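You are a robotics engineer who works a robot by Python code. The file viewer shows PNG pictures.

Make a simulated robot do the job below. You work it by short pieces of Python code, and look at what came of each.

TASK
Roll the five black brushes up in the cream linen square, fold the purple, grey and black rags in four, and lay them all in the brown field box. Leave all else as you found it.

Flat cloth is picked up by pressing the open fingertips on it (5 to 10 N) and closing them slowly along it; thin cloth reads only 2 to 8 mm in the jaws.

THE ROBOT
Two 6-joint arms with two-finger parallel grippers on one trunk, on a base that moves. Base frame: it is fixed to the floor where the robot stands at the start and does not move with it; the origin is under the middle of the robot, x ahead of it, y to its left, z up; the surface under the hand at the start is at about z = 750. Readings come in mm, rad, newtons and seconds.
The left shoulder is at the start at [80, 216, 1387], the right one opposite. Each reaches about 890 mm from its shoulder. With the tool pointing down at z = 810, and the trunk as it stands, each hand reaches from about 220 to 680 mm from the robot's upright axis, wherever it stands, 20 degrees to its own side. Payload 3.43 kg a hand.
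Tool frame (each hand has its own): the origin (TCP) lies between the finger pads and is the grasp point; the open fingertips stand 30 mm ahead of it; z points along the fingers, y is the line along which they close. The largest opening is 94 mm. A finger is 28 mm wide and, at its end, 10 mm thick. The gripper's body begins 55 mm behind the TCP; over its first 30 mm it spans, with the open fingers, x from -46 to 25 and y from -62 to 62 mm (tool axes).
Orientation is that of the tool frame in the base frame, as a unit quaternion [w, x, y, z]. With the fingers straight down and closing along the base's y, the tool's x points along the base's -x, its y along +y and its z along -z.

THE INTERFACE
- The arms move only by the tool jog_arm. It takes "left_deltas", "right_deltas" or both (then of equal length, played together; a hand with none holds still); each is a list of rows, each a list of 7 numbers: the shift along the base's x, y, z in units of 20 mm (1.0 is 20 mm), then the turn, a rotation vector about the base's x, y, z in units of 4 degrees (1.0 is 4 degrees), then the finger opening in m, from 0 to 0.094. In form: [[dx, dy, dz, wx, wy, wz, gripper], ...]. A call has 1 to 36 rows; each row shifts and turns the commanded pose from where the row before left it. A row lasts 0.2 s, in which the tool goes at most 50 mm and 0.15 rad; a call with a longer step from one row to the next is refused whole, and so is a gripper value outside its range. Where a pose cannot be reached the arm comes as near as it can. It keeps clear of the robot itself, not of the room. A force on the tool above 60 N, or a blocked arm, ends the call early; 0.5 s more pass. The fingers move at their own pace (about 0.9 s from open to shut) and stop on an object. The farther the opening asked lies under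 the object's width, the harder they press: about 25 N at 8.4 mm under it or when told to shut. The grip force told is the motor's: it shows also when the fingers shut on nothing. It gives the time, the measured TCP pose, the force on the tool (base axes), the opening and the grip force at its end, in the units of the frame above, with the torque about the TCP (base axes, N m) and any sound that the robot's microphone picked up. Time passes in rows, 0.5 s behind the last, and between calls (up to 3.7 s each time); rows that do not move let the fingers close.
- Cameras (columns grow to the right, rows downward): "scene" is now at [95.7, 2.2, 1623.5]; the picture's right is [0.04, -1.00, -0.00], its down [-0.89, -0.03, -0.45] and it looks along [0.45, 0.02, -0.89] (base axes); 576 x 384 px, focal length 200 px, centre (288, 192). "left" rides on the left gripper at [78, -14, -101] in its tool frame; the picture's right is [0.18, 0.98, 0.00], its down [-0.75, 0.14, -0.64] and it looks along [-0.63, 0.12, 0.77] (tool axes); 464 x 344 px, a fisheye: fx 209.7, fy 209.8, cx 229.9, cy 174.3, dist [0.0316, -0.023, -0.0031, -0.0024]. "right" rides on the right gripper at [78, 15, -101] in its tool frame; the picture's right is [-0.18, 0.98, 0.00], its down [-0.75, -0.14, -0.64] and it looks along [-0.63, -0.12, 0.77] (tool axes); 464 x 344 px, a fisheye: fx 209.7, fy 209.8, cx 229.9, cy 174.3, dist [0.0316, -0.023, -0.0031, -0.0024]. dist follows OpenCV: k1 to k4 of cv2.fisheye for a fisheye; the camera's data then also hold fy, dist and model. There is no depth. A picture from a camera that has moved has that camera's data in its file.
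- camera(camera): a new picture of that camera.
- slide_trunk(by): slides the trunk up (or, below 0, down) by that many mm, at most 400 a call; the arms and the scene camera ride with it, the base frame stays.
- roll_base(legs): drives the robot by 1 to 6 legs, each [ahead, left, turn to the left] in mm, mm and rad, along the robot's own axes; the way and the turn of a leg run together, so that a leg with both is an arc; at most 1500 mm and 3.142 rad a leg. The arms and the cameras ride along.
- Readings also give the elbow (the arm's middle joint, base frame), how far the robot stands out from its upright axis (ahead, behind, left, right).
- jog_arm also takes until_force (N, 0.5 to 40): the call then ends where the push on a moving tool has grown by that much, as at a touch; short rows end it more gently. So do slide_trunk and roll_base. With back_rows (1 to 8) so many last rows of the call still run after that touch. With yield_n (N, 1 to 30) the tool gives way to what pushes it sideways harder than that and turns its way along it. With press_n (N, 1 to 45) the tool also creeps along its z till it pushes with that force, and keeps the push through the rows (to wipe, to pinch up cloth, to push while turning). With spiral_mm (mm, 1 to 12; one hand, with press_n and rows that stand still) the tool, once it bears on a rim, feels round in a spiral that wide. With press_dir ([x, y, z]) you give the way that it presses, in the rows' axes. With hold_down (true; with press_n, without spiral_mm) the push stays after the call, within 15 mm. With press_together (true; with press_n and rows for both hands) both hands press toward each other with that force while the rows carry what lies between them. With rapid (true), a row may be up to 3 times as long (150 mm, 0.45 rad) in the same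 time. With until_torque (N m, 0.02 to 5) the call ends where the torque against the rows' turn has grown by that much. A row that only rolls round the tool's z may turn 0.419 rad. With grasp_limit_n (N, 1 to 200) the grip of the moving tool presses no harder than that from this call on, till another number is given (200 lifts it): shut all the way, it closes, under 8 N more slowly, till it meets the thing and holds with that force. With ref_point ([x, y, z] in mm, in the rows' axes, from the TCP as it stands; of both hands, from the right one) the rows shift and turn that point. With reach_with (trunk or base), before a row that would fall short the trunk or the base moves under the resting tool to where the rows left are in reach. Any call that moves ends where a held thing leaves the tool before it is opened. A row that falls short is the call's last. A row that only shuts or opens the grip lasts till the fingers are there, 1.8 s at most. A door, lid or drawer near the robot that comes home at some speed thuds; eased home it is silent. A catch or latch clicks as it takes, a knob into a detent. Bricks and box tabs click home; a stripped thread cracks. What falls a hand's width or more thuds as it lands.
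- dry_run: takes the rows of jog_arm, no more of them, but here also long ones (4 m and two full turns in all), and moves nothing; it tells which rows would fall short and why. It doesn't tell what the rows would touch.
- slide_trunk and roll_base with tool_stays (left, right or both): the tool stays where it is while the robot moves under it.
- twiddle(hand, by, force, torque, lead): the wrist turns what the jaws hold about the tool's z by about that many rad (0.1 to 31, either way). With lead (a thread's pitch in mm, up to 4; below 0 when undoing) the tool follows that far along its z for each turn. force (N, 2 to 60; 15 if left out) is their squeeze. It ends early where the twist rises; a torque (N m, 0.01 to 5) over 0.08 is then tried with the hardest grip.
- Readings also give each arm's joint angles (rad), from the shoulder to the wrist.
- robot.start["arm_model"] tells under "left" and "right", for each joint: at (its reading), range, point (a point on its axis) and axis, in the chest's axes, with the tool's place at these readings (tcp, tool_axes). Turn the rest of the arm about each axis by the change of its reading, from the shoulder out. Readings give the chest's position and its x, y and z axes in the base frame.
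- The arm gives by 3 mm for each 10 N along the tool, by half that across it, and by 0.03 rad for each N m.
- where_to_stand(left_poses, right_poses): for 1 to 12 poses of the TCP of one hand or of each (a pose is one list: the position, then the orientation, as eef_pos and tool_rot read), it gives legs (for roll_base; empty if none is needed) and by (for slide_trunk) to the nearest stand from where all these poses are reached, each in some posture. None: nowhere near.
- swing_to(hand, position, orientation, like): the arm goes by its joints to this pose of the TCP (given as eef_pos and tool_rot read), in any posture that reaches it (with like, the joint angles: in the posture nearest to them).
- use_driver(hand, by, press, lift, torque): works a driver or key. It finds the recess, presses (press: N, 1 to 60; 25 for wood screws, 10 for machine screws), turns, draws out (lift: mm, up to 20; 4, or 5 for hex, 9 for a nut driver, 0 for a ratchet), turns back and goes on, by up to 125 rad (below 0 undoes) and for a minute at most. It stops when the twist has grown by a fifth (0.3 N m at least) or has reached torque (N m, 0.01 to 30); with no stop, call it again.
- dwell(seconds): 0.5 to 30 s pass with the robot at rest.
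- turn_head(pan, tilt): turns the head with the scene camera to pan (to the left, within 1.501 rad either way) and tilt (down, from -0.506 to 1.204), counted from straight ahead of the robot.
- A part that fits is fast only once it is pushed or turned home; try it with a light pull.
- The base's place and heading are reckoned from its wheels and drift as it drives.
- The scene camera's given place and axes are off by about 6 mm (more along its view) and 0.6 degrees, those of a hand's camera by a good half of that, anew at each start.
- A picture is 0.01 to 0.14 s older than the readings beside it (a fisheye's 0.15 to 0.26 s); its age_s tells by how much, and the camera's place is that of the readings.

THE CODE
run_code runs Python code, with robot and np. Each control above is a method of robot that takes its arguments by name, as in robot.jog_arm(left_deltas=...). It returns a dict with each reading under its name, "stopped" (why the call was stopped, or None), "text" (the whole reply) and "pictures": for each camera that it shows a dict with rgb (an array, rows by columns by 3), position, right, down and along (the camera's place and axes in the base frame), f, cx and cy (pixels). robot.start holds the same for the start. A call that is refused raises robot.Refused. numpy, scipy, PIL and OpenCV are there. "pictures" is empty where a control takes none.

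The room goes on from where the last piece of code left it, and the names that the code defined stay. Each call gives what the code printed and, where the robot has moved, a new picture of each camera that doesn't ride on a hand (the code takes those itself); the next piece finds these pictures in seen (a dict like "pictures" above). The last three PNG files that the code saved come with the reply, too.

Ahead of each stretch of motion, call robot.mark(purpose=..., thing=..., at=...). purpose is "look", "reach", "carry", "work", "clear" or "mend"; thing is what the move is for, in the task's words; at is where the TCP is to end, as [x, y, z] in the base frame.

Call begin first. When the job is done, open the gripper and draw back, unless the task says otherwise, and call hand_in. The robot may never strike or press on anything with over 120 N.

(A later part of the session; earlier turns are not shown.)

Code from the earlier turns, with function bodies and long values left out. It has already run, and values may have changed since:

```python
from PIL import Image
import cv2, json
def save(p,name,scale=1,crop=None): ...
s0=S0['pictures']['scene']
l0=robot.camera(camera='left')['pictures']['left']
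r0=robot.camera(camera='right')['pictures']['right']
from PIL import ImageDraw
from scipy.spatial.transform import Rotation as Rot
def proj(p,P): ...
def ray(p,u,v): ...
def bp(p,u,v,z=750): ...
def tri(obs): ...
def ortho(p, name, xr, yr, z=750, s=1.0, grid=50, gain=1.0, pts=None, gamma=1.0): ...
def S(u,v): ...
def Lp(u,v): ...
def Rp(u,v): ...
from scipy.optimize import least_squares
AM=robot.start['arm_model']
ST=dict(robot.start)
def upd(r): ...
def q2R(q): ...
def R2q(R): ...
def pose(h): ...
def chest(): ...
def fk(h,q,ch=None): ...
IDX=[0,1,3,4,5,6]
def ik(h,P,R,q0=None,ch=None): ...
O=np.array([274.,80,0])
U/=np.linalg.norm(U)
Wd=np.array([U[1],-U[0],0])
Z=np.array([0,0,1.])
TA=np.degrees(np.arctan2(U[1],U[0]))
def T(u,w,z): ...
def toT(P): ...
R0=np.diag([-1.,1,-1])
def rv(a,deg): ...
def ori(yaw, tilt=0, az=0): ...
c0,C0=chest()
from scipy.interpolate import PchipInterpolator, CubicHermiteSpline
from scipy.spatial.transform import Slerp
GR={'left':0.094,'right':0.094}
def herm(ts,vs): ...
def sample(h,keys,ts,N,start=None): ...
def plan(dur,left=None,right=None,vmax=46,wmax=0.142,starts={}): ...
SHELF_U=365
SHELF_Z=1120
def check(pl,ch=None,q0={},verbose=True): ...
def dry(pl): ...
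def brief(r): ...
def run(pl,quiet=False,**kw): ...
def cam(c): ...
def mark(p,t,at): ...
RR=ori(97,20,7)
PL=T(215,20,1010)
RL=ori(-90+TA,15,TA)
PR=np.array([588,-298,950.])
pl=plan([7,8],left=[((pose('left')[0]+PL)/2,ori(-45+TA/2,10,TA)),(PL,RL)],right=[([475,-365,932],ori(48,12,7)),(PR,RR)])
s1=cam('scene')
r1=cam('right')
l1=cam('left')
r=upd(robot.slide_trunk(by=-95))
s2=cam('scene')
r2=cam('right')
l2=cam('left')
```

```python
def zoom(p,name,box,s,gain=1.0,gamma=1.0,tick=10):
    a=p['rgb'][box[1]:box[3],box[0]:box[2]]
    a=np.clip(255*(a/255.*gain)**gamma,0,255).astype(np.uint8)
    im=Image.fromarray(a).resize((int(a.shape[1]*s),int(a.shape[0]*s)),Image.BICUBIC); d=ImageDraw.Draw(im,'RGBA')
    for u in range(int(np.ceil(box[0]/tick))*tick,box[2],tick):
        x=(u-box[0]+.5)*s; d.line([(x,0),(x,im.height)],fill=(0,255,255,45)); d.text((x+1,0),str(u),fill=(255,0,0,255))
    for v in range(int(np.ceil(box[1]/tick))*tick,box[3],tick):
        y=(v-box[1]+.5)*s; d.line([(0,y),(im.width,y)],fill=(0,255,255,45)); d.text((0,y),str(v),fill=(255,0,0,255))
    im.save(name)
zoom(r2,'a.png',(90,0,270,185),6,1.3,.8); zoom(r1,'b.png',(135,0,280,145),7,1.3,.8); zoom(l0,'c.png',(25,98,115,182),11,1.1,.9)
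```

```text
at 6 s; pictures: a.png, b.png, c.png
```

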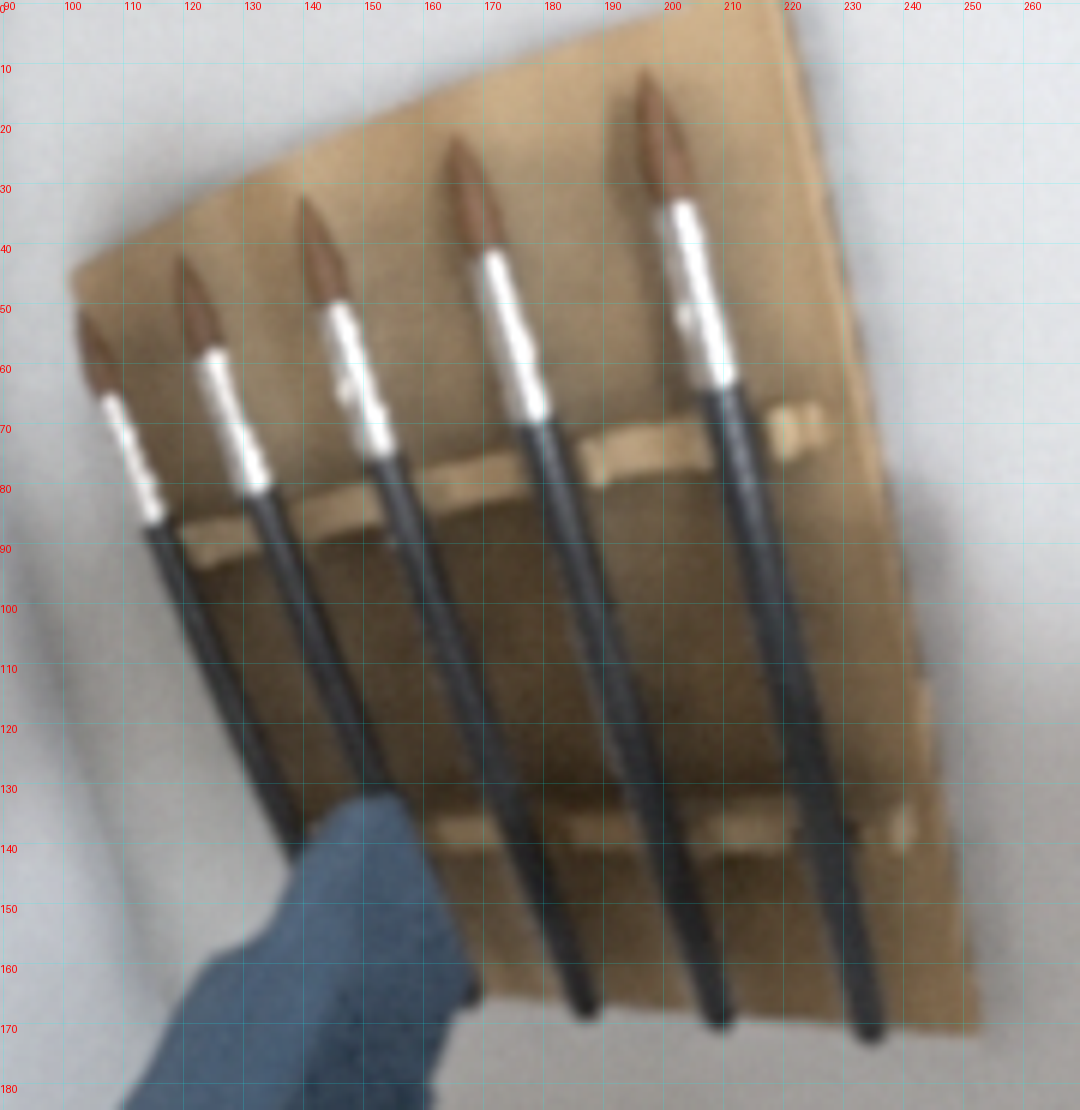

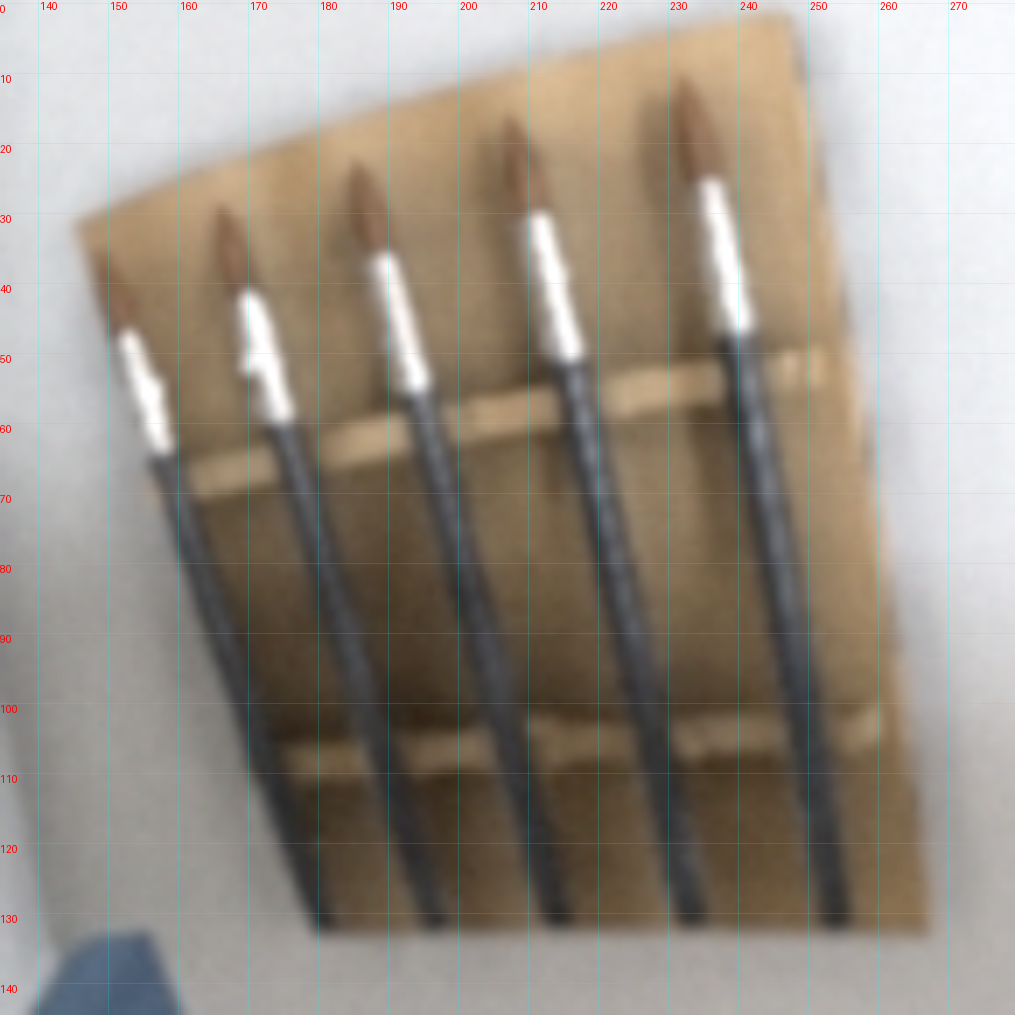

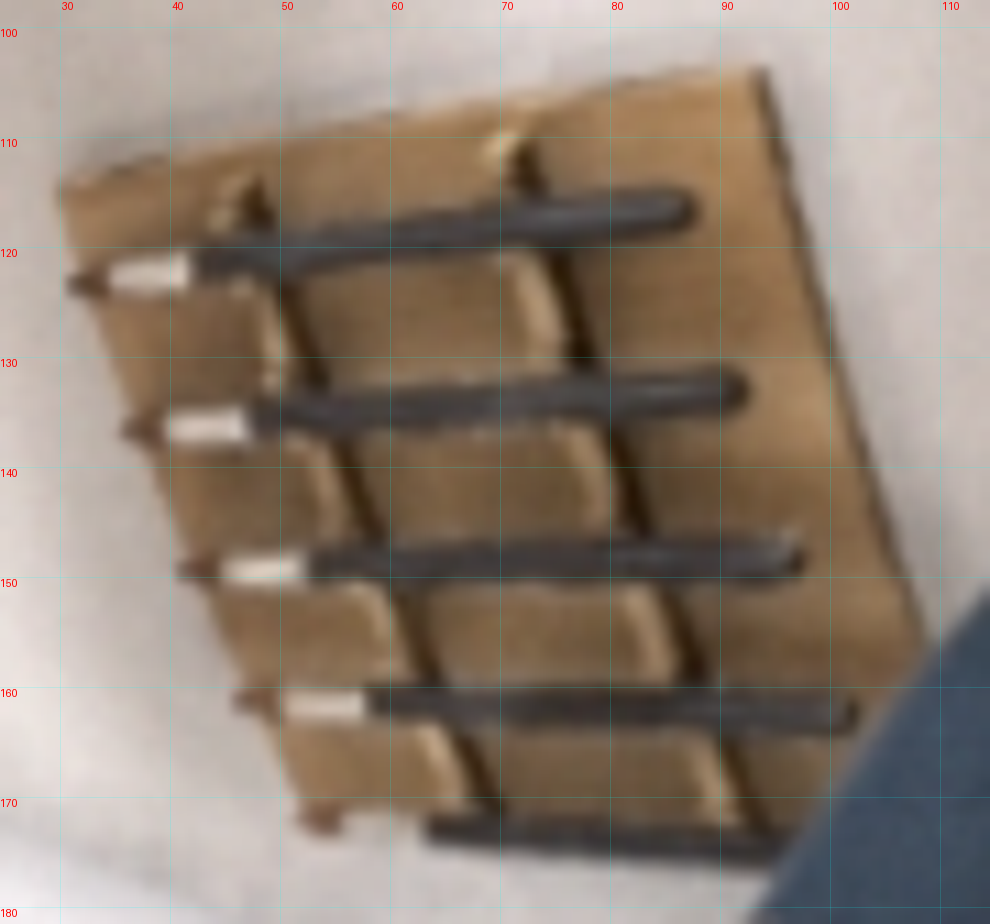

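```python
A=lambda x,y:(r2,90+x/6-.5,y/6-.5); B=lambda x,y:(r1,135+x/7-.5,y/7-.5); Cc=lambda x,y:(l0,25+x/11-.5,98+y/11-.5)
fa=[(724,387),(537,420),(387,457),(260,492),(157,525)]; fb=[(738,335),(569,361),(418,392),(282,423),(160,455)]; fc=[(189,268),(249,425),(307,569),(366,703),(423,826)]
ea=[(873,1044),(722,1030),(589,1020),(470,1008)]; eb=[(836,930),(693,930),(559,930),(437,932),(324,935)]; ec=[(697,209),(748,388),(803,556),(859,716)]
ta=[(645,68),(455,133),(300,195),(180,255),(80,310)]; tb=[(683,77),(510,116),(357,161),(222,204),(102,250)]
for i in range(5):
    print(i,'ferr',tri([A(*fa[i]),B(*fb[i])]),tri([A(*fa[i]),B(*fb[i]),Cc(*fc[i])]))
    print('   tip',tri([A(*ta[i]),B(*tb[i])]))
    if i<4: print('   end',tri([A(*ea[i]),B(*eb[i])]),tri([A(*ea[i]),B(*eb[i]),Cc(*ec[i])]))
print('rack corner',tri([A(983,1035),B(931,936)]),tri([A(983,1035),B(931,936),Cc(762,70)]))
print('rack far',tri([A(68,275),B(76,225)]))
print('purple', tri([(r2,935/2.5-.5,127/2.5-.5),(r1,707/2-.5,76/2-.5),Rp(714,395)]))
print('shelf',tri([S(416,240),(s2,294.5,85)]),tri([S(457,72),(s2,306,40)]))
ortho(r1,'a.png',(200,850),(-500,0),s=1.6,z=750); ortho(s2,'b.png',(150,900),(-1000,450),s=1.0)
```

```text
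0 ferr (array([ 636.06611868, -340.35437595,  768.44569315]), [0.5, 0.5]) (array([ 635.24189757, -340.2388852 ,  766.07869786]), [1.7, 1.7, 3.3])
   tip (array([ 644.55394304, -391.09921703,  764.89943267]), [0.1, 0.1])
   end (array([ 617.38899951, -216.95971783,  776.57463736]), [0.6, 0.6]) (array([ 619.1325772 , -208.45530186,  764.68774293]), [2.9, 2.2, 3.9])
1 ferr (array([ 669.75676134, -336.23552722,  769.69543276]), [0.2, 0.2]) (array([ 670.2378518 , -335.64602143,  765.37656201]), [2.0, 1.4, 3.3])
   tip (array([ 677.8590493 , -386.30822155,  767.33490103]), [0.1, 0.1])
   end (array([ 651.07580659, -211.24394921,  774.88887144]), [0.3, 0.3]) (array([ 653.19925587, -204.4079105 ,  764.9968937 ]), [3.2, 2.0, 4.6])
2 ferr (array([ 703.96495346, -331.20601462,  768.69135305]), [0.3, 0.3]) (array([ 703.77236084, -330.89504046,  765.7924489 ]), [2.0, 1.7, 3.6])
   tip (array([ 709.90223869, -381.68843298,  770.09604209]), [0.2, 0.2])
   end (array([ 684.14451205, -206.86206083,  775.04067696]), [0.4, 0.4]) (array([ 687.35680762, -200.05475401,  765.14941149]), [3.5, 2.1, 5.1])
3 ferr (array([ 737.3483039 , -326.91791554,  769.68803512]), [0.3, 0.3]) (array([ 737.40609026, -326.48723494,  766.26787105]), [2.4, 2.0, 4.3])
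   tip (array([ 743.68156654, -377.1886412 ,  769.14077316]), [0.2, 0.2])
   end (array([ 718.0265511 , -202.02032641,  774.20922188]), [0.0, 0.0]) (array([ 722.13006992, -195.66521542,  765.01868563]), [3.5, 1.5, 4.8])
4 ferr (array([ 772.74563724, -321.96080438,  768.58297252]), [0.5, 0.5]) (array([ 770.32182267, -322.16507522,  767.24213157]), [2.5, 2.8, 5.3])
   tip (array([ 777.26089983, -372.43742794,  769.32697568]), [0.2, 0.2])
rack corner (array([ 599.96759651, -207.49920001,  758.34523199]), [0.5, 0.5]) (array([ 600.17870389, -201.3658888 ,  749.44996936]), [2.1, 2.0, 3.4])
rack far (array([ 793.12220784, -380.08802264,  757.92687553]), [0.3, 0.3])
purple (array([ 491.08633771, -362.72702743,  743.96775493]), [1.1, 3.5, 4.3])
shelf (array([ 668.5521044,    2.1747406, 1125.8727669]), [0.5, 0.5]) (array([ 861.48711244,  -31.82680185, 1155.45434457]), [0.5, 0.5])
at 6 s; pictures: a.png, b.png
```

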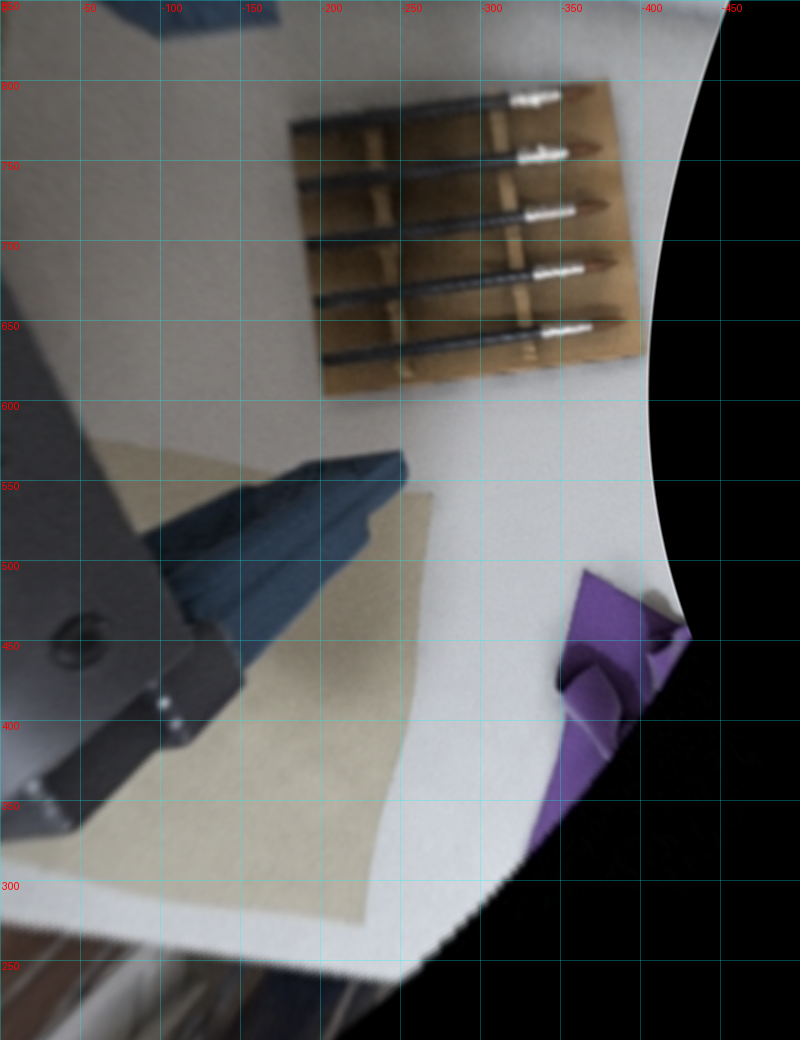

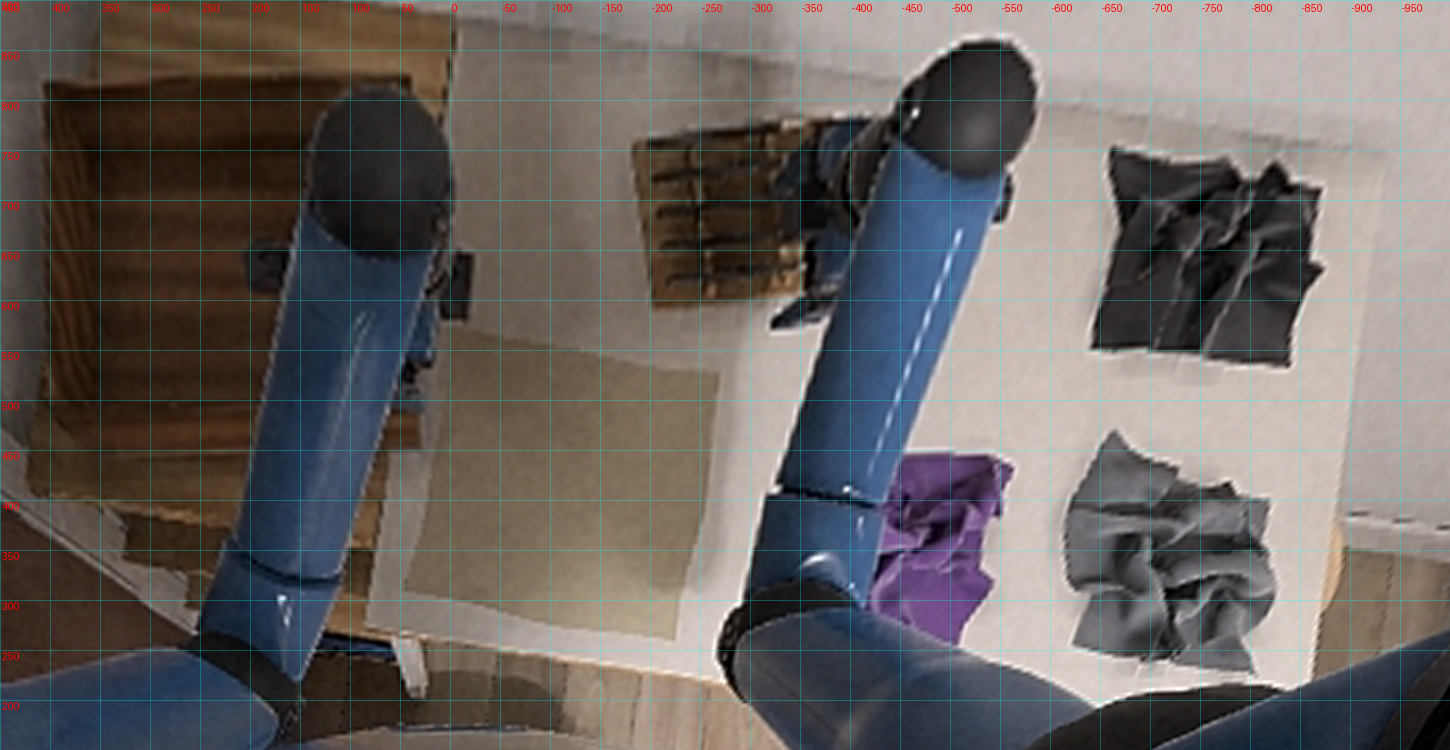

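```python
def overlay(p,name,box,s,pts,gain=1.3,gamma=.75,lines=[]):
    zoom(p,name,box,s,gain,gamma); im=Image.open(name); d=ImageDraw.Draw(im)
    f=lambda P:tuple(((proj(p,np.array(P,float))-[box[0],box[1]]+.5)*s).tolist())
    for P in pts:
        x,y=f(P); d.ellipse([x-3,y-3,x+3,y+3],outline=(255,255,0))
    for L in lines: d.line([f(P) for P in L],fill=(255,60,60))
    im.save(name)
def fingers(h):
    P,R=pose(h); g=ST[h+'_opening']/2; L=[]
    for sg in(-1,1):
        L.append([P+R@np.array(v) for v in [(14,sg*g,0),(14,sg*g,30),(-14,sg*g,30),(-14,sg*g,0)]])
        L.append([P+R@np.array(v) for v in [(14,sg*g,30),(14,sg*(g+10),30),(14,sg*(g+10),10)]])
    return L
overlay(r2,'a.png',(100,90,370,230),5,[],lines=fingers('right')); overlay(l2,'b.png',(90,90,370,230),5,[],lines=fingers('left'))
```

```text
at 6 s; pictures: a.png, b.png
```

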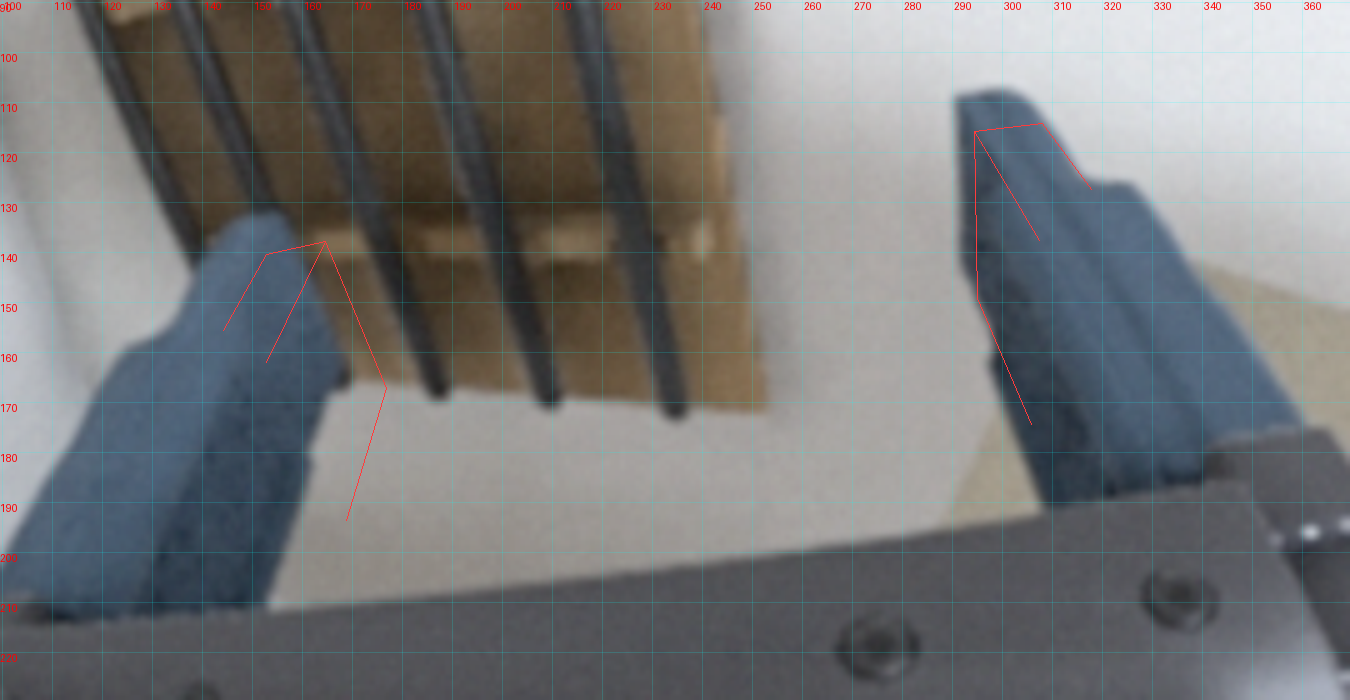

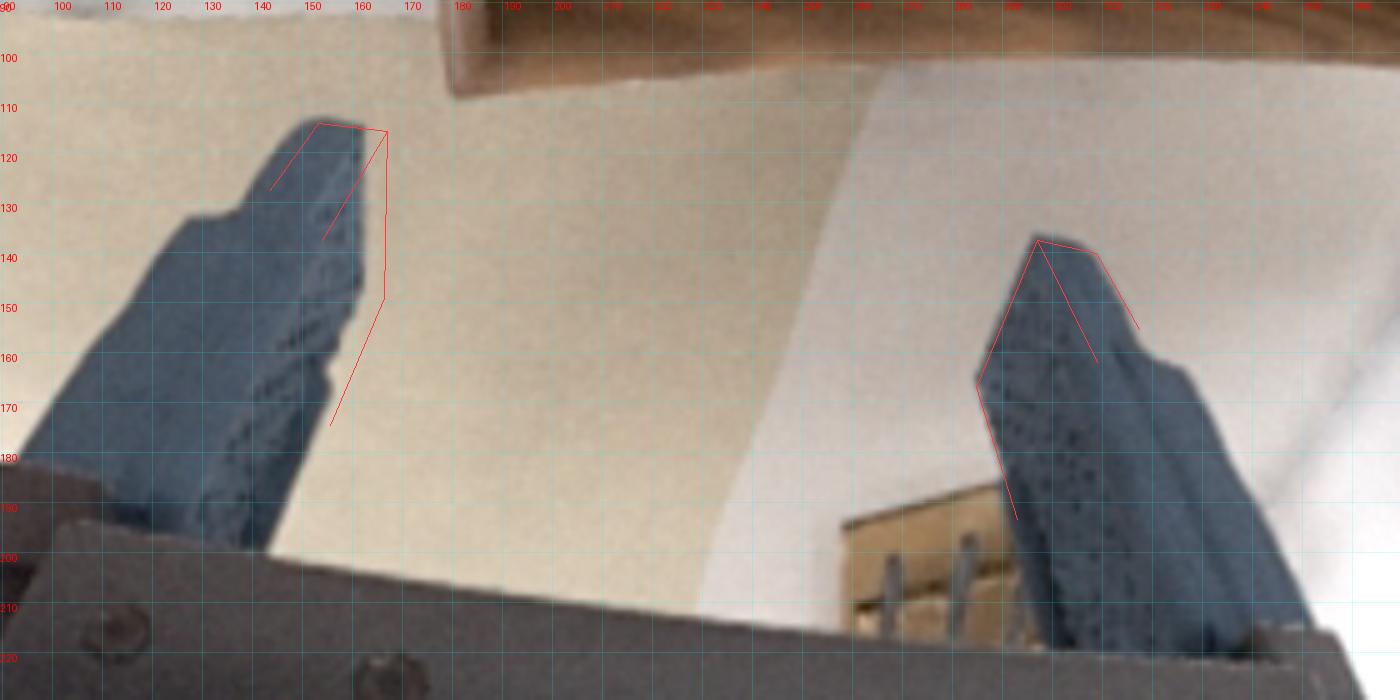

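```python
for p in (r0,r1,r2): p['cam']='right'
for p in (l0,l1,l2): p['cam']='left'
for p in (s0,s1,s2): p['cam']='scene'
def corr(p,x):
    M=np.array([p['right'],p['down'],p['along']]).T
    M=Rot.from_matrix(M).as_matrix()
    M2=M@Rot.from_rotvec(np.radians(x[3:6])).as_matrix()
    q=dict(p); q['position']=p['position']+M@x[:3]; q['right'],q['down'],q['along']=M2.T
    return q
r1u=lambda x,y:(r1,x/2-.5,y/2-.5); r2u=lambda x,y:(r2,x/2.5-.5,y/2.5-.5); l2u=lambda x,y:(l2,x/2-.5,y/2-.5)
Lp=lambda u,v:(l0,u/2.5-.5,v/2.5-.5); Rp=lambda u,v:(r0,u/2.5-.5,v/2.5-.5)
def fromortho(p,x,y,z=750): uv=proj(p,np.array([x,y,z],float)); return (p,uv[0],uv[1])
feats=[]
for i in range(5):
    feats.append(([A(*fa[i]),B(*fb[i]),Cc(*fc[i])],None)); feats.append(([A(*ta[i]),B(*tb[i])],None))
feats.append(([A(983,1035),B(931,936),Cc(762,70),S(571,535),l2u(517,390)],None))
feats.append(([A(68,275),B(76,225),S(694,415)],None))
feats.append(([B(790,10),Cc(57,185),S(728,522)],None))
feats.append(([r2u(935,127),r1u(707,76),Rp(714,395),S(714,619)],752))
feats.append(([r1u(622,198),Lp(161,182),S(629,582),fromortho(s2,528,-268)],751))
feats.append(([r1u(893,318),S(611,805),fromortho(s2,260,-224)],751))
feats.append(([Lp(517,272),S(413,541)],751))
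feats.append(([l2u(139,183),S(359,750),fromortho(s2,310,47)],751))
feats.append(([S(380,598),Lp(601,86),l2u(361,218)],None))
feats.append(([Rp(250,452),fromortho(s2,470,-663)],752))
feats.append(([Rp(144,127),fromortho(s2,255,-621)],752))
feats.append(([Rp(160,527),fromortho(s2,533,-840)],752))
fobs={'right':[((1,1),(290.5,109)),((-1,1),(292,143)),((1,-1),(156,131.5)),((-1,-1),(169,161))],'left':[((1,-1),(162,114.5)),((-1,-1),(162,146.5)),((1,1),(296,136.5)),((-1,1),(284.3,165))]}
X0=np.array([tri(f)[0] if z is None else bp(*f[0],z) for f,z in feats])
PS={h:pose(h) for h in('left','right')}
def res(x):
    c={'right':x[:6],'left':x[6:12],'scene':x[12:18]}; g=x[18]; dz=x[19]; X=x[20:].reshape(-1,3); o=[]
    o+=list(x[:3]/3)+list(x[3:6]/.35)+list(x[6:9]/3)+list(x[9:12]/.35)+list(x[12:15]/5)+list(x[15:18]/.6)+[g/2,dz/3]
    for (f,z),P in zip(feats,X):
        for p,u,v in f: o+=list((proj(corr(p,c[p['cam']]),P)-[u,v])/.7)
        if z is not None: o.append((P[2]-z-dz)/1.)
    for h,p in(('right',r2),('left',l2)):
        P,R=PS[h]
        for (a,b),uv in fobs[h]: o+=list((proj(corr(p,c[h]),P+R@[14*a,(47+g)*b,30])-uv)/1.)
    return np.array(o)
s=least_squares(res,np.r_[np.zeros(20),X0.ravel()],loss='soft_l1')
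x=s.x; print(x[:20].round(2), np.abs(res(x)).max(), np.sqrt(np.mean(res(x)**2))); XF=x[20:].reshape(-1,3); print(XF.round(1)); print(np.array([toT(p) for p in XF[13:18]]).round(1))
CAL={'right':x[:6],'left':x[6:12],'scene':x[12:18]}
def cam(c):
    p=robot.camera(camera=c)['pictures'][c]; p['cam']=c; q=corr(p,CAL[c]); q['raw']=p; return q
for i in range(4): print(bp(corr(r2,CAL['right']),*A(*ea[i])[1:],z=XF[0:10:2,2].mean()).round(1))
```

```text
[ 4.63  3.36  3.31 -0.34 -0.09  0.03  2.36  0.91  0.68 -0.17 -0.12 -0.09
  5.34 -0.16  6.09  0.49 -0.55 -0.21  1.23 -0.61] 1.9033552147273474 0.49902510991020604
[[ 631.4 -334.4  769.5]
 [ 641.  -384.8  762.9]
 [ 666.1 -329.8  768.5]
 [ 674.4 -379.9  765.5]
 [ 699.5 -325.   768.5]
 [ 706.5 -375.4  768.2]
 [ 733.1 -320.6  769. ]
 [ 740.3 -370.7  767.5]
 [ 766.1 -316.2  769.9]
 [ 773.9 -366.   767.8]
 [ 597.  -197.4  753.3]
 [ 790.  -373.6  755.9]
 [ 624.  -396.8  751.4]
 [ 490.2 -358.4  752.3]
 [ 537.4 -264.3  749.9]
 [ 270.9 -221.3  750.3]
 [ 585.6    4.7  750.4]
 [ 318.6   47.7  750.5]
 [ 460.7   30.8  828. ]
 [ 479.9 -652.1  751.4]
 [ 267.4 -611.   751.3]
 [ 542.7 -823.8  751.2]]
[[275.9 403.5 752.3]
 [309.3 303.8 749.9]
 [ 39.4 298.7 750.3]
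 [319.1  30.6 750.4]
 [ 48.7  25.7 750.5]]
[ 615.7 -203.8  769.1]
[ 650.1 -199.6  769.1]
[ 684.3 -194.7  769.1]
[ 718.9 -190.8  769.1]
at 6 s; pictures: none, as the robot has not moved
```

```python
BD=np.array([np.cos(np.radians(7.4)),np.sin(np.radians(7.4)),0]); BA=np.array([-BD[1],BD[0],0])
BR=[np.array([631.6,-334.4,769])+i*34.0*BD+41*BA for i in range(5)]
TL=[4,4,8,14,22]
def gpose(i):
    R=ori(97.4,TL[i],7.4); return BR[i]-24.5*R[:,2],R
for i in range(5):
    P,R=gpose(i); q,e=ik('right',P,R); print(BR[i].round(1),e,q.round(2),fk('right',q)[2][5].round())
P,R=gpose(0)
pl=plan([5,4],right=[(P-22*R[:,2],R,0.028),(P,R,0.028)])
check(pl)
mark('reach','black brush 1',P); run(pl)
p=cam('right'); overlay(p,'a.png',(120,0,340,220),4,[BR[0]],lines=fingers('right'))
```

```text
[ 626.3 -293.7  769. ] 3.6714343446856057e-13 [ 0.15  0.54  0.    1.14  0.02 -1.61 -1.85] [ 610. -296.  998.]
[ 660.  -289.4  769. ] 4.445684969207515e-12 [ 0.13  0.66  0.    0.93  0.02 -1.52 -1.83] [ 644. -291.  998.]
[ 693.8 -285.   769. ] 4.021943755144766e-13 [ 0.13  0.74  0.    0.78  0.04 -1.38 -1.83] [ 662. -289.  996.]
[ 727.5 -280.6  769. ] 4.595434207172545e-13 [ 0.12  0.8   0.    0.64  0.06 -1.21 -1.84] [ 672. -288.  992.]
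[ 761.2 -276.2  769. ] 1.58971438934345e-11 [ 0.12  0.85  0.    0.52  0.11 -1.   -1.86] [ 676. -287.  982.]
right rows 9 ikerr 0.0 shelf 42 elbow z 957 maxdq 0.13 q5min 1.61 qend [ 0.15  0.54  0.    1.14  0.02 -1.61 -1.85]
stopped=None t=7.9
 left T[215.3  20.2 915.4] F[0.7, 1.2, -0.4] open 94.1 gf 0.0
 right T[399.9 320.4 792.2] F[-1.2, -0.1, 0.4] open 27.6 gf 0.0
at 8 s; pictures: scene, a.png
```

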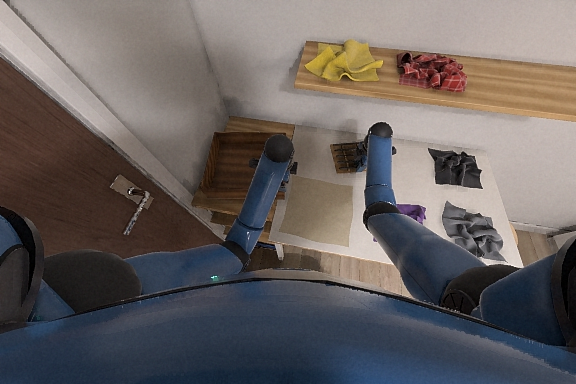

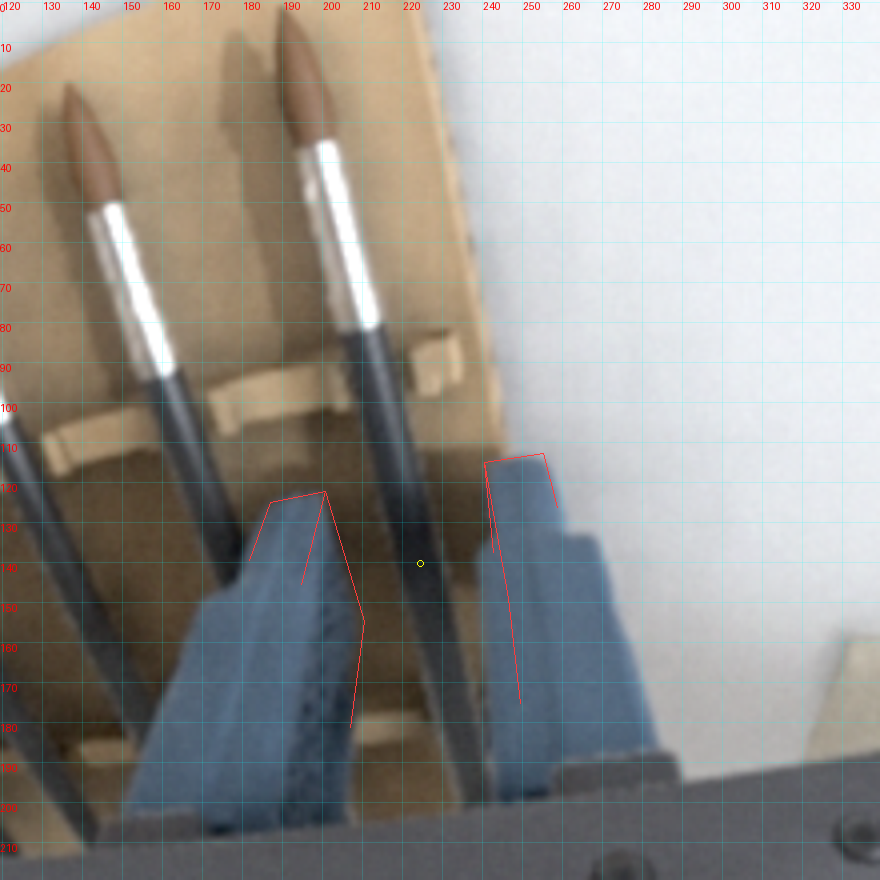

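```python
def grip(h,g,n=1,quiet=True,**kw):
    hs=[h] if isinstance(h,str) else h
    r=upd(robot.jog_arm(**{x+'_deltas':[[0,0,0,0,0,0,g]]*n for x in hs},**kw))
    for x in hs: GR[x]=g
    if not quiet or r['stopped']: brief(r)
    return r
RP=ori(90+TA)
def carry_brush(i,u,z):
    P,R=pose('right'); Q=T(u,165,z)
    mark('carry','black brush %d'%(i+1),Q)
    d=np.linalg.norm(Q-P)
    pl=plan([3,max(5,d/38),3.5],right=[(P-8*R[:,2]+[-2,0,22],R),(Q+[8,-5,26],RP),(Q,RP)])
    return run(pl)
grip('right',0,quiet=False)
assert 3<ST['right_opening']<11
carry_brush(0,238,783.5)
p=cam('right'); overlay(p,'a.png',(60,0,400,220),3,[],lines=fingers('right')); save(cam('left'),'l.png',2)
```

```text
stopped=None t=8.9
 left T[215.3  20.1 915.3] F[0.7, 1.4, -0.5] open 94.1 gf 0.1
 right T[400.1 320.2 793. ] F[-0.2, 0.1, 0.5] open 6.9 gf 24.7
stopped=None t=12.2
 left T[215.2  20.2 915.3] F[1.0, 1.5, -0.4] open 94.1 gf 0.0
 right T[238.  165.7 782.7] F[-0.3, -1.3, 1.4] open 6.9 gf 24.6
at 12 s; pictures: scene, a.png, l.png
```

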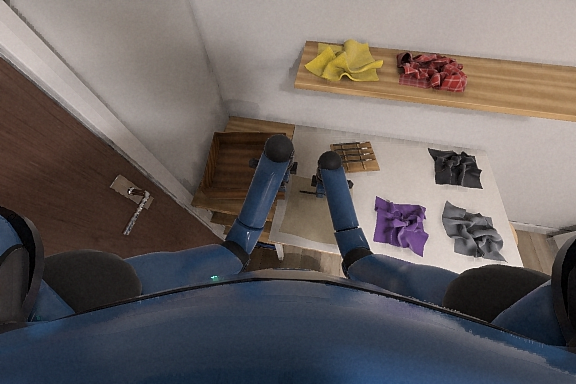

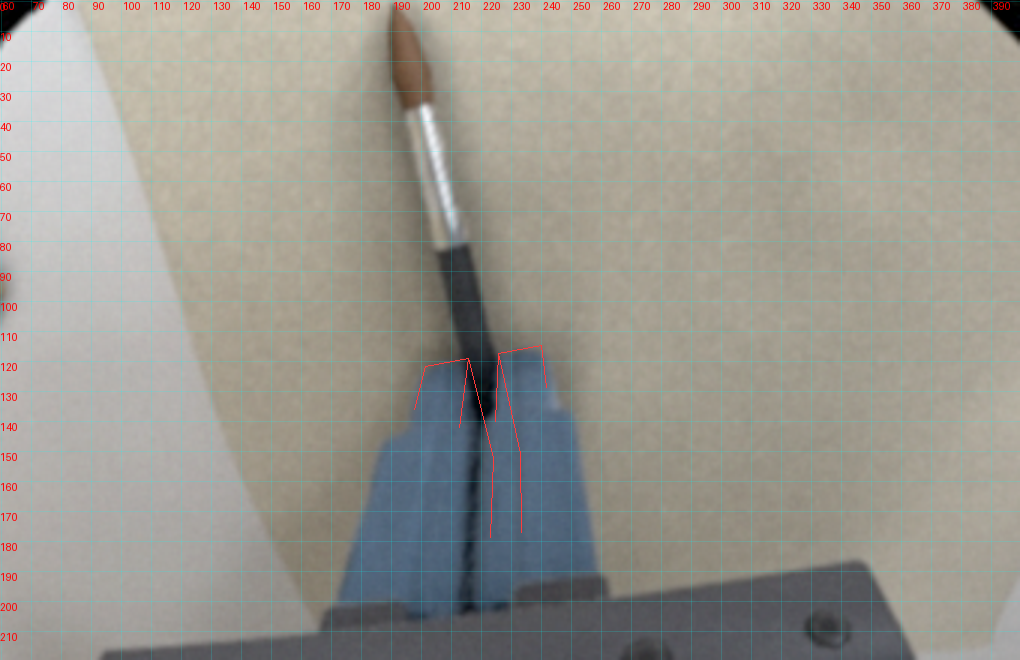

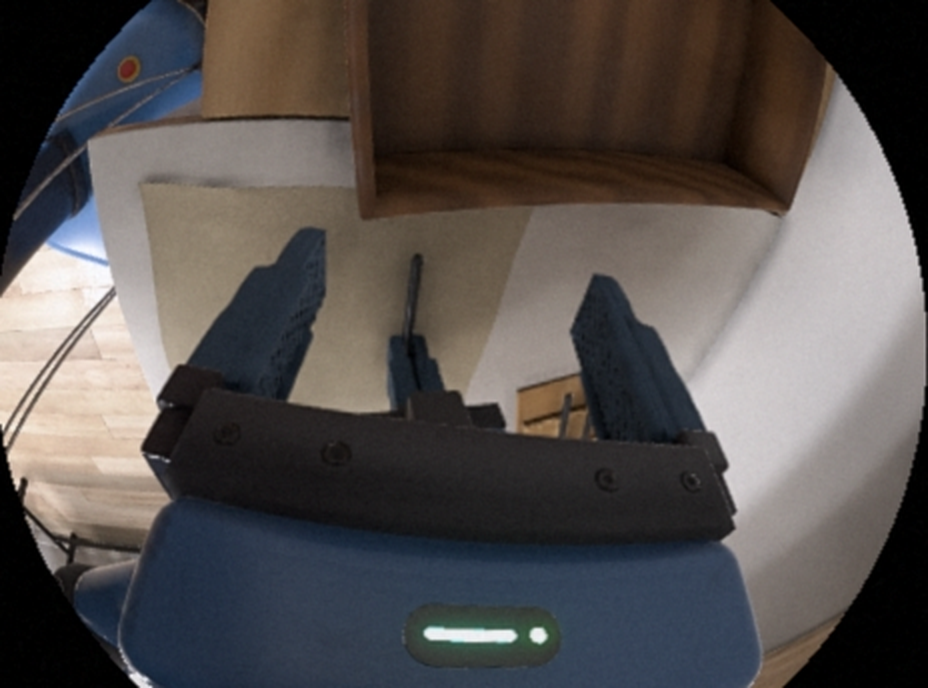

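```python
def fetch(i):
    P0,R0_=pose('right'); P,R=gpose(i)
    mark('clear','black brush %d'%i,P0+[0,0,25]); grip('right',0.024)
    mark('reach','black brush %d'%(i+1),P)
    d=np.linalg.norm(P-P0)
    pl=plan([3,max(5,d/38),3.5],right=[(P0+[6,-4,27],R0_,0.024),(P-24*R[:,2],R,0.024),(P,R,0.024)])
    return run(pl)
fetch(1)
p=cam('right'); overlay(p,'a.png',(120,0,340,220),3,[BR[1]],lines=fingers('right'))
def orthoT(p,name,ur,wr,z=751,s=2.0,grid=50,gain=1.0,gamma=1.0,pts=None):
    H=int((ur[1]-ur[0])*s); W=int((wr[1]-wr[0])*s)
    uu=ur[1]-(np.arange(H)+.5)/s; ww=wr[0]+(np.arange(W)+.5)/s
    P=O+uu[:,None,None]*U+ww[None,:,None]*Wd+z*Z
    uv=proj(p,P).astype(np.float32)
    if p.get('model')!='fisheye': uv-=0.5
    o=cv2.remap(p['rgb'],uv[...,0],uv[...,1],cv2.INTER_CUBIC)
    o=np.clip(255*(o/255.*gain)**gamma,0,255).astype(np.uint8)
    im=Image.fromarray(o); d=ImageDraw.Draw(im,'RGBA')
    if grid:
        for x in range(int(np.ceil(ur[0]/grid))*grid,int(ur[1])+1,grid):
            d.line([(0,(ur[1]-x)*s),(W,(ur[1]-x)*s)],fill=(0,255,255,60)); d.text((2,(ur[1]-x)*s),str(x),fill=(255,0,0,255))
        for y in range(int(np.ceil(wr[0]/grid))*grid,int(wr[1])+1,grid):
            d.line([((y-wr[0])*s,0),((y-wr[0])*s,H)],fill=(0,255,255,60)); d.text(((y-wr[0])*s+2,2),str(y),fill=(255,0,0,255))
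    for q in (pts or []):
        a=(q[1]-wr[0])*s; b=(ur[1]-q[0])*s; d.ellipse([a-3,b-3,a+3,b+3],outline=(255,255,0,255))
    if name: im.save(name)
    return im
orthoT(cam('left'),'l.png',(20,340),(0,330),z=756,s=2.5)
```

```text
stopped=None t=16.4
 left T[215.3  20.1 915.3] F[0.7, 1.4, -0.5] open 94.1 gf 0.1
 right T[432.6 311.5 793.2] F[0.5, -1.9, -1.1] open 23.7 gf 0.0
at 16 s; pictures: scene, a.png, l.png
```

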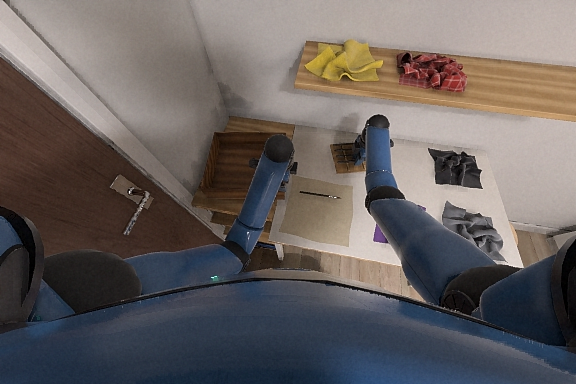

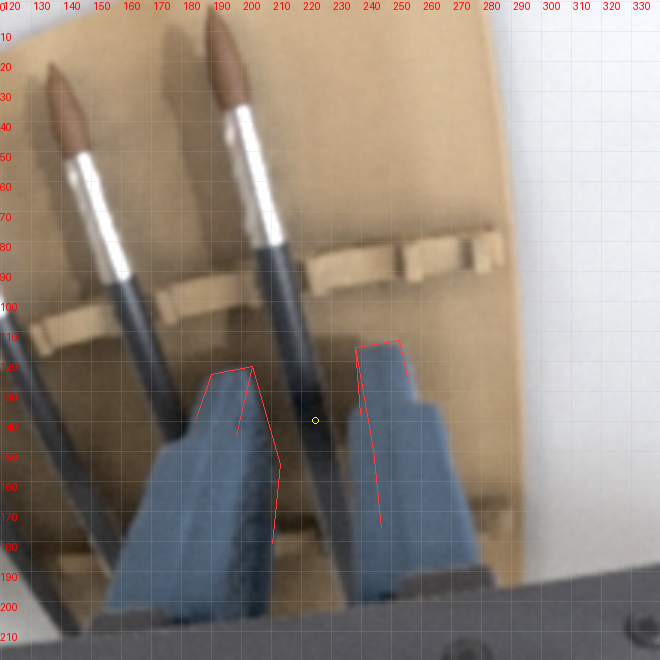

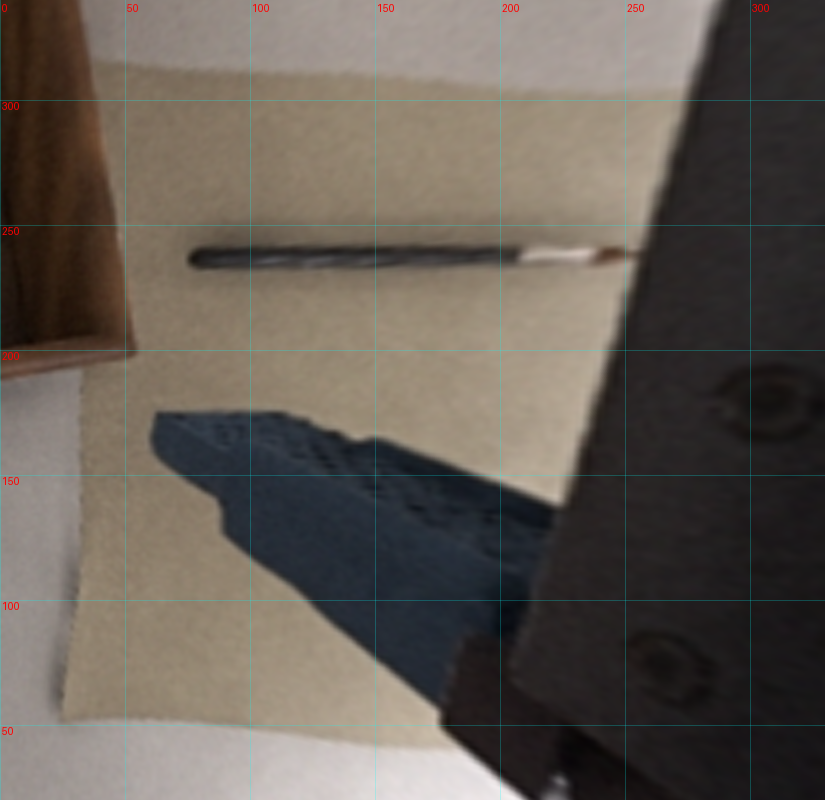

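```python
grip('right',0); print(ST['right_opening']); assert 3<ST['right_opening']<11
carry_brush(1,226.5,792)
fetch(2)
p=cam('right'); overlay(p,'a.png',(120,0,340,220),3,[BR[2]],lines=fingers('right'))
orthoT(cam('left'),'l.png',(150,340),(0,330),z=756,s=2.5)
```

```text
6.9
stopped=None t=20.7
 left T[215.2  20.2 915.3] F[0.7, 1.1, -0.4] open 94.1 gf 0.1
 right T[227.4 164.7 791.7] F[-0.6, -1.3, -1.1] open 6.9 gf 24.8
stopped=None t=26.1
 left T[215.3  20.1 915.3] F[0.9, 1.4, -0.4] open 94.1 gf 0.2
 right T[463.5 303.3 794. ] F[0.9, -0.9, 0.7] open 23.7 gf 0.1
at 26 s; pictures: scene, a.png, l.png
```

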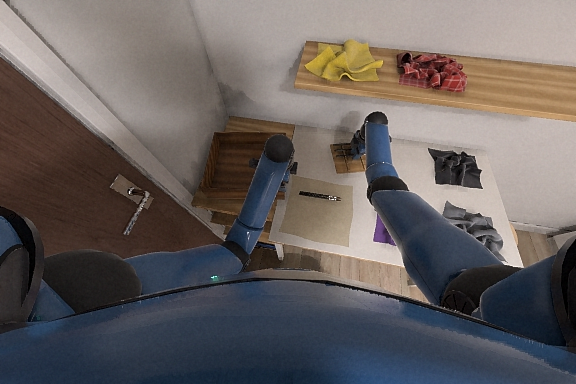

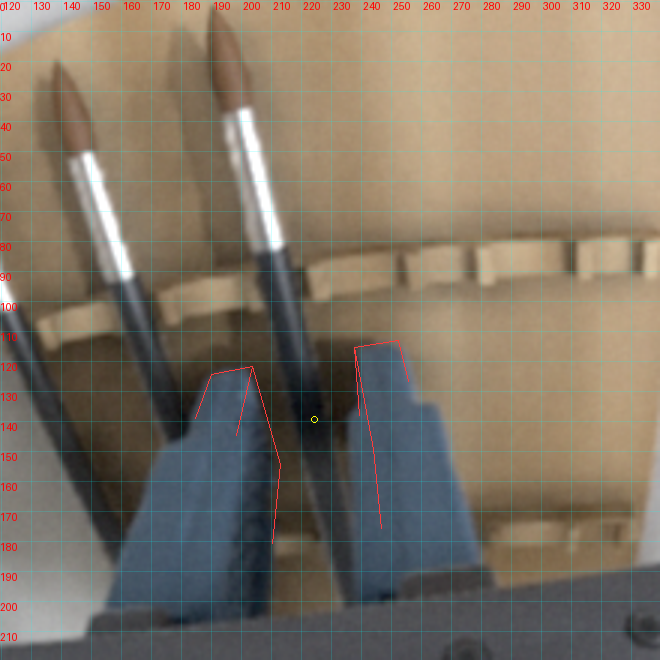

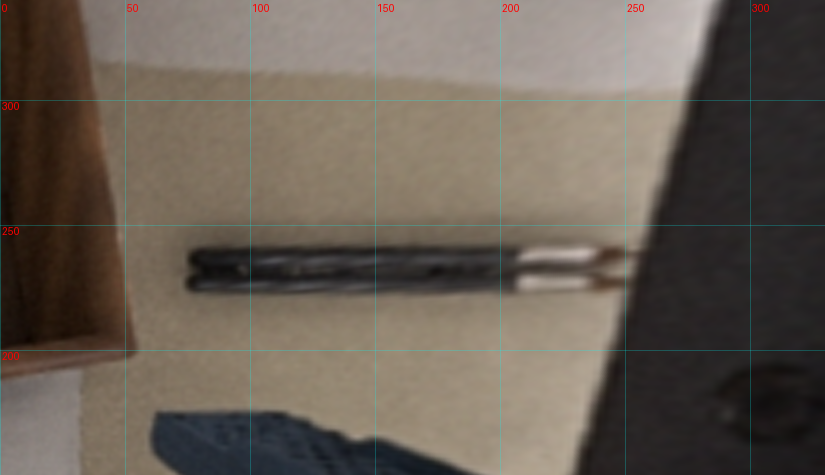

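```python
grip('right',0); print(ST['right_opening']); assert 3<ST['right_opening']<11
r=carry_brush(2,216,792); assert not r['stopped']
r=fetch(3); assert not r['stopped']
grip('right',0); print(ST['right_opening']); assert 3<ST['right_opening']<11
r=carry_brush(3,205.5,792); assert not r['stopped']
fetch(4)
p=cam('right'); overlay(p,'a.png',(120,0,340,220),3,[BR[4]],lines=fingers('right'))
orthoT(cam('left'),'l.png',(150,340),(0,330),z=756,s=2.5)
```

```text
6.7
stopped=None t=31.0
 left T[215.3  20.1 915.3] F[0.8, 1.1, -0.5] open 94.1 gf 0.0
 right T[215.  164.4 790.6] F[-1.7, -3.0, -0.2] open 6.7 gf 25.3
stopped=None t=35.5
 left T[215.3  20.2 915.3] F[0.9, 1.1, -0.3] open 94.1 gf 0.1
 right T[494.  295.1 792.8] F[-0.8, 0.1, 0.3] open 23.7 gf 0.0
6.9
stopped=None t=40.4
 left T[215.2  20.2 915.3] F[0.9, 1.1, -0.5] open 94.1 gf 0.1
 right T[204.8 165.  792.7] F[-0.9, -0.1, 0.6] open 6.9 gf 24.4
stopped=None t=45.1
 left T[215.3  20.2 915.3] F[0.7, 1.1, -0.4] open 94.1 gf 0.0
 right T[524.5 285.9 792.4] F[2.0, 0.1, 1.6] open 23.7 gf 0.0
at 45 s; pictures: scene, a.png, l.png
```

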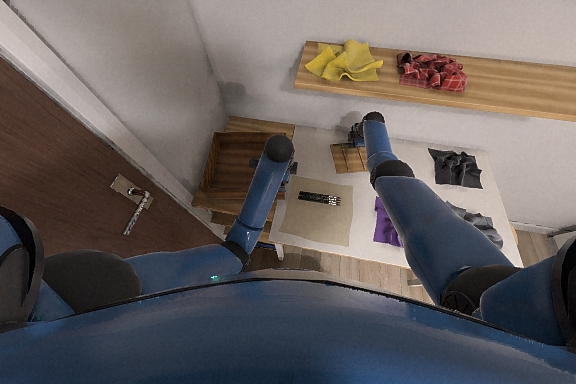

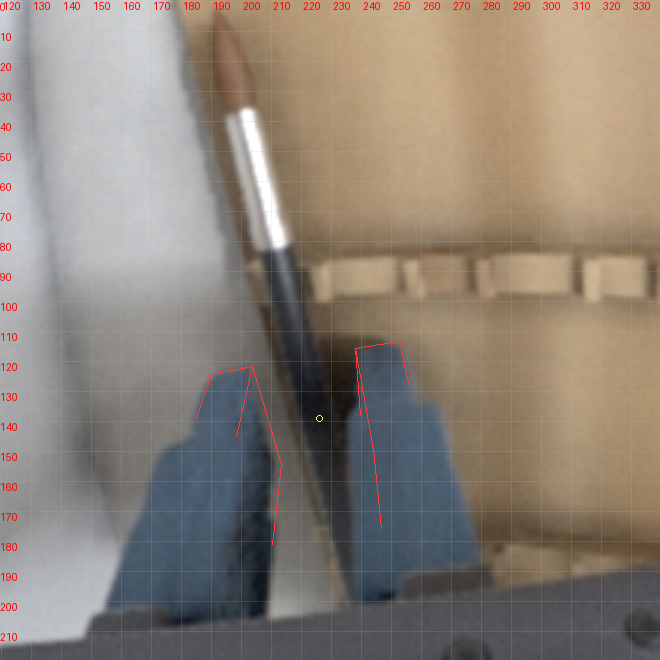

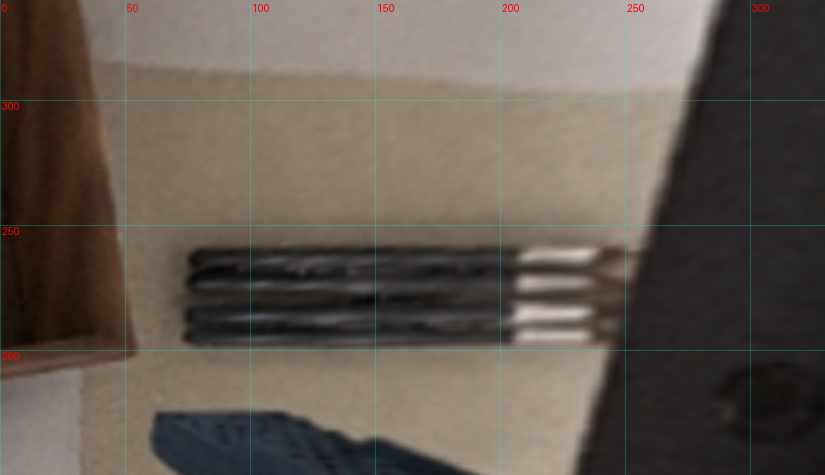

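```python
grip('right',0); print(ST['right_opening']); assert 3<ST['right_opening']<11
r=carry_brush(4,194.5,792); assert not r['stopped']
mark('clear','black brush 5',pose('right')[0]); grip('right',0.024)
pr=cam('right'); pl_=cam('left')
save(pr,'a.png',2); orthoT(pl_,'l.png',(20,340),(0,330),z=756,s=2.5)
P,R=pose('left'); print([toT(bp(pl_,u/2-.5,v/2-.5,828)).round() for u,v in[(361,218),(785,213)]])
```

```text
6.9
stopped=None t=50.3
 left T[215.3  20.1 915.3] F[0.8, 1.2, -0.4] open 94.1 gf 0.1
 right T[193.9 165.4 792.1] F[2.1, -0.9, 1.0] open 6.9 gf 25.3
[array([192.,  22., 828.]), array([491., -25., 828.])]
at 51 s; pictures: scene, a.png, l.png
```

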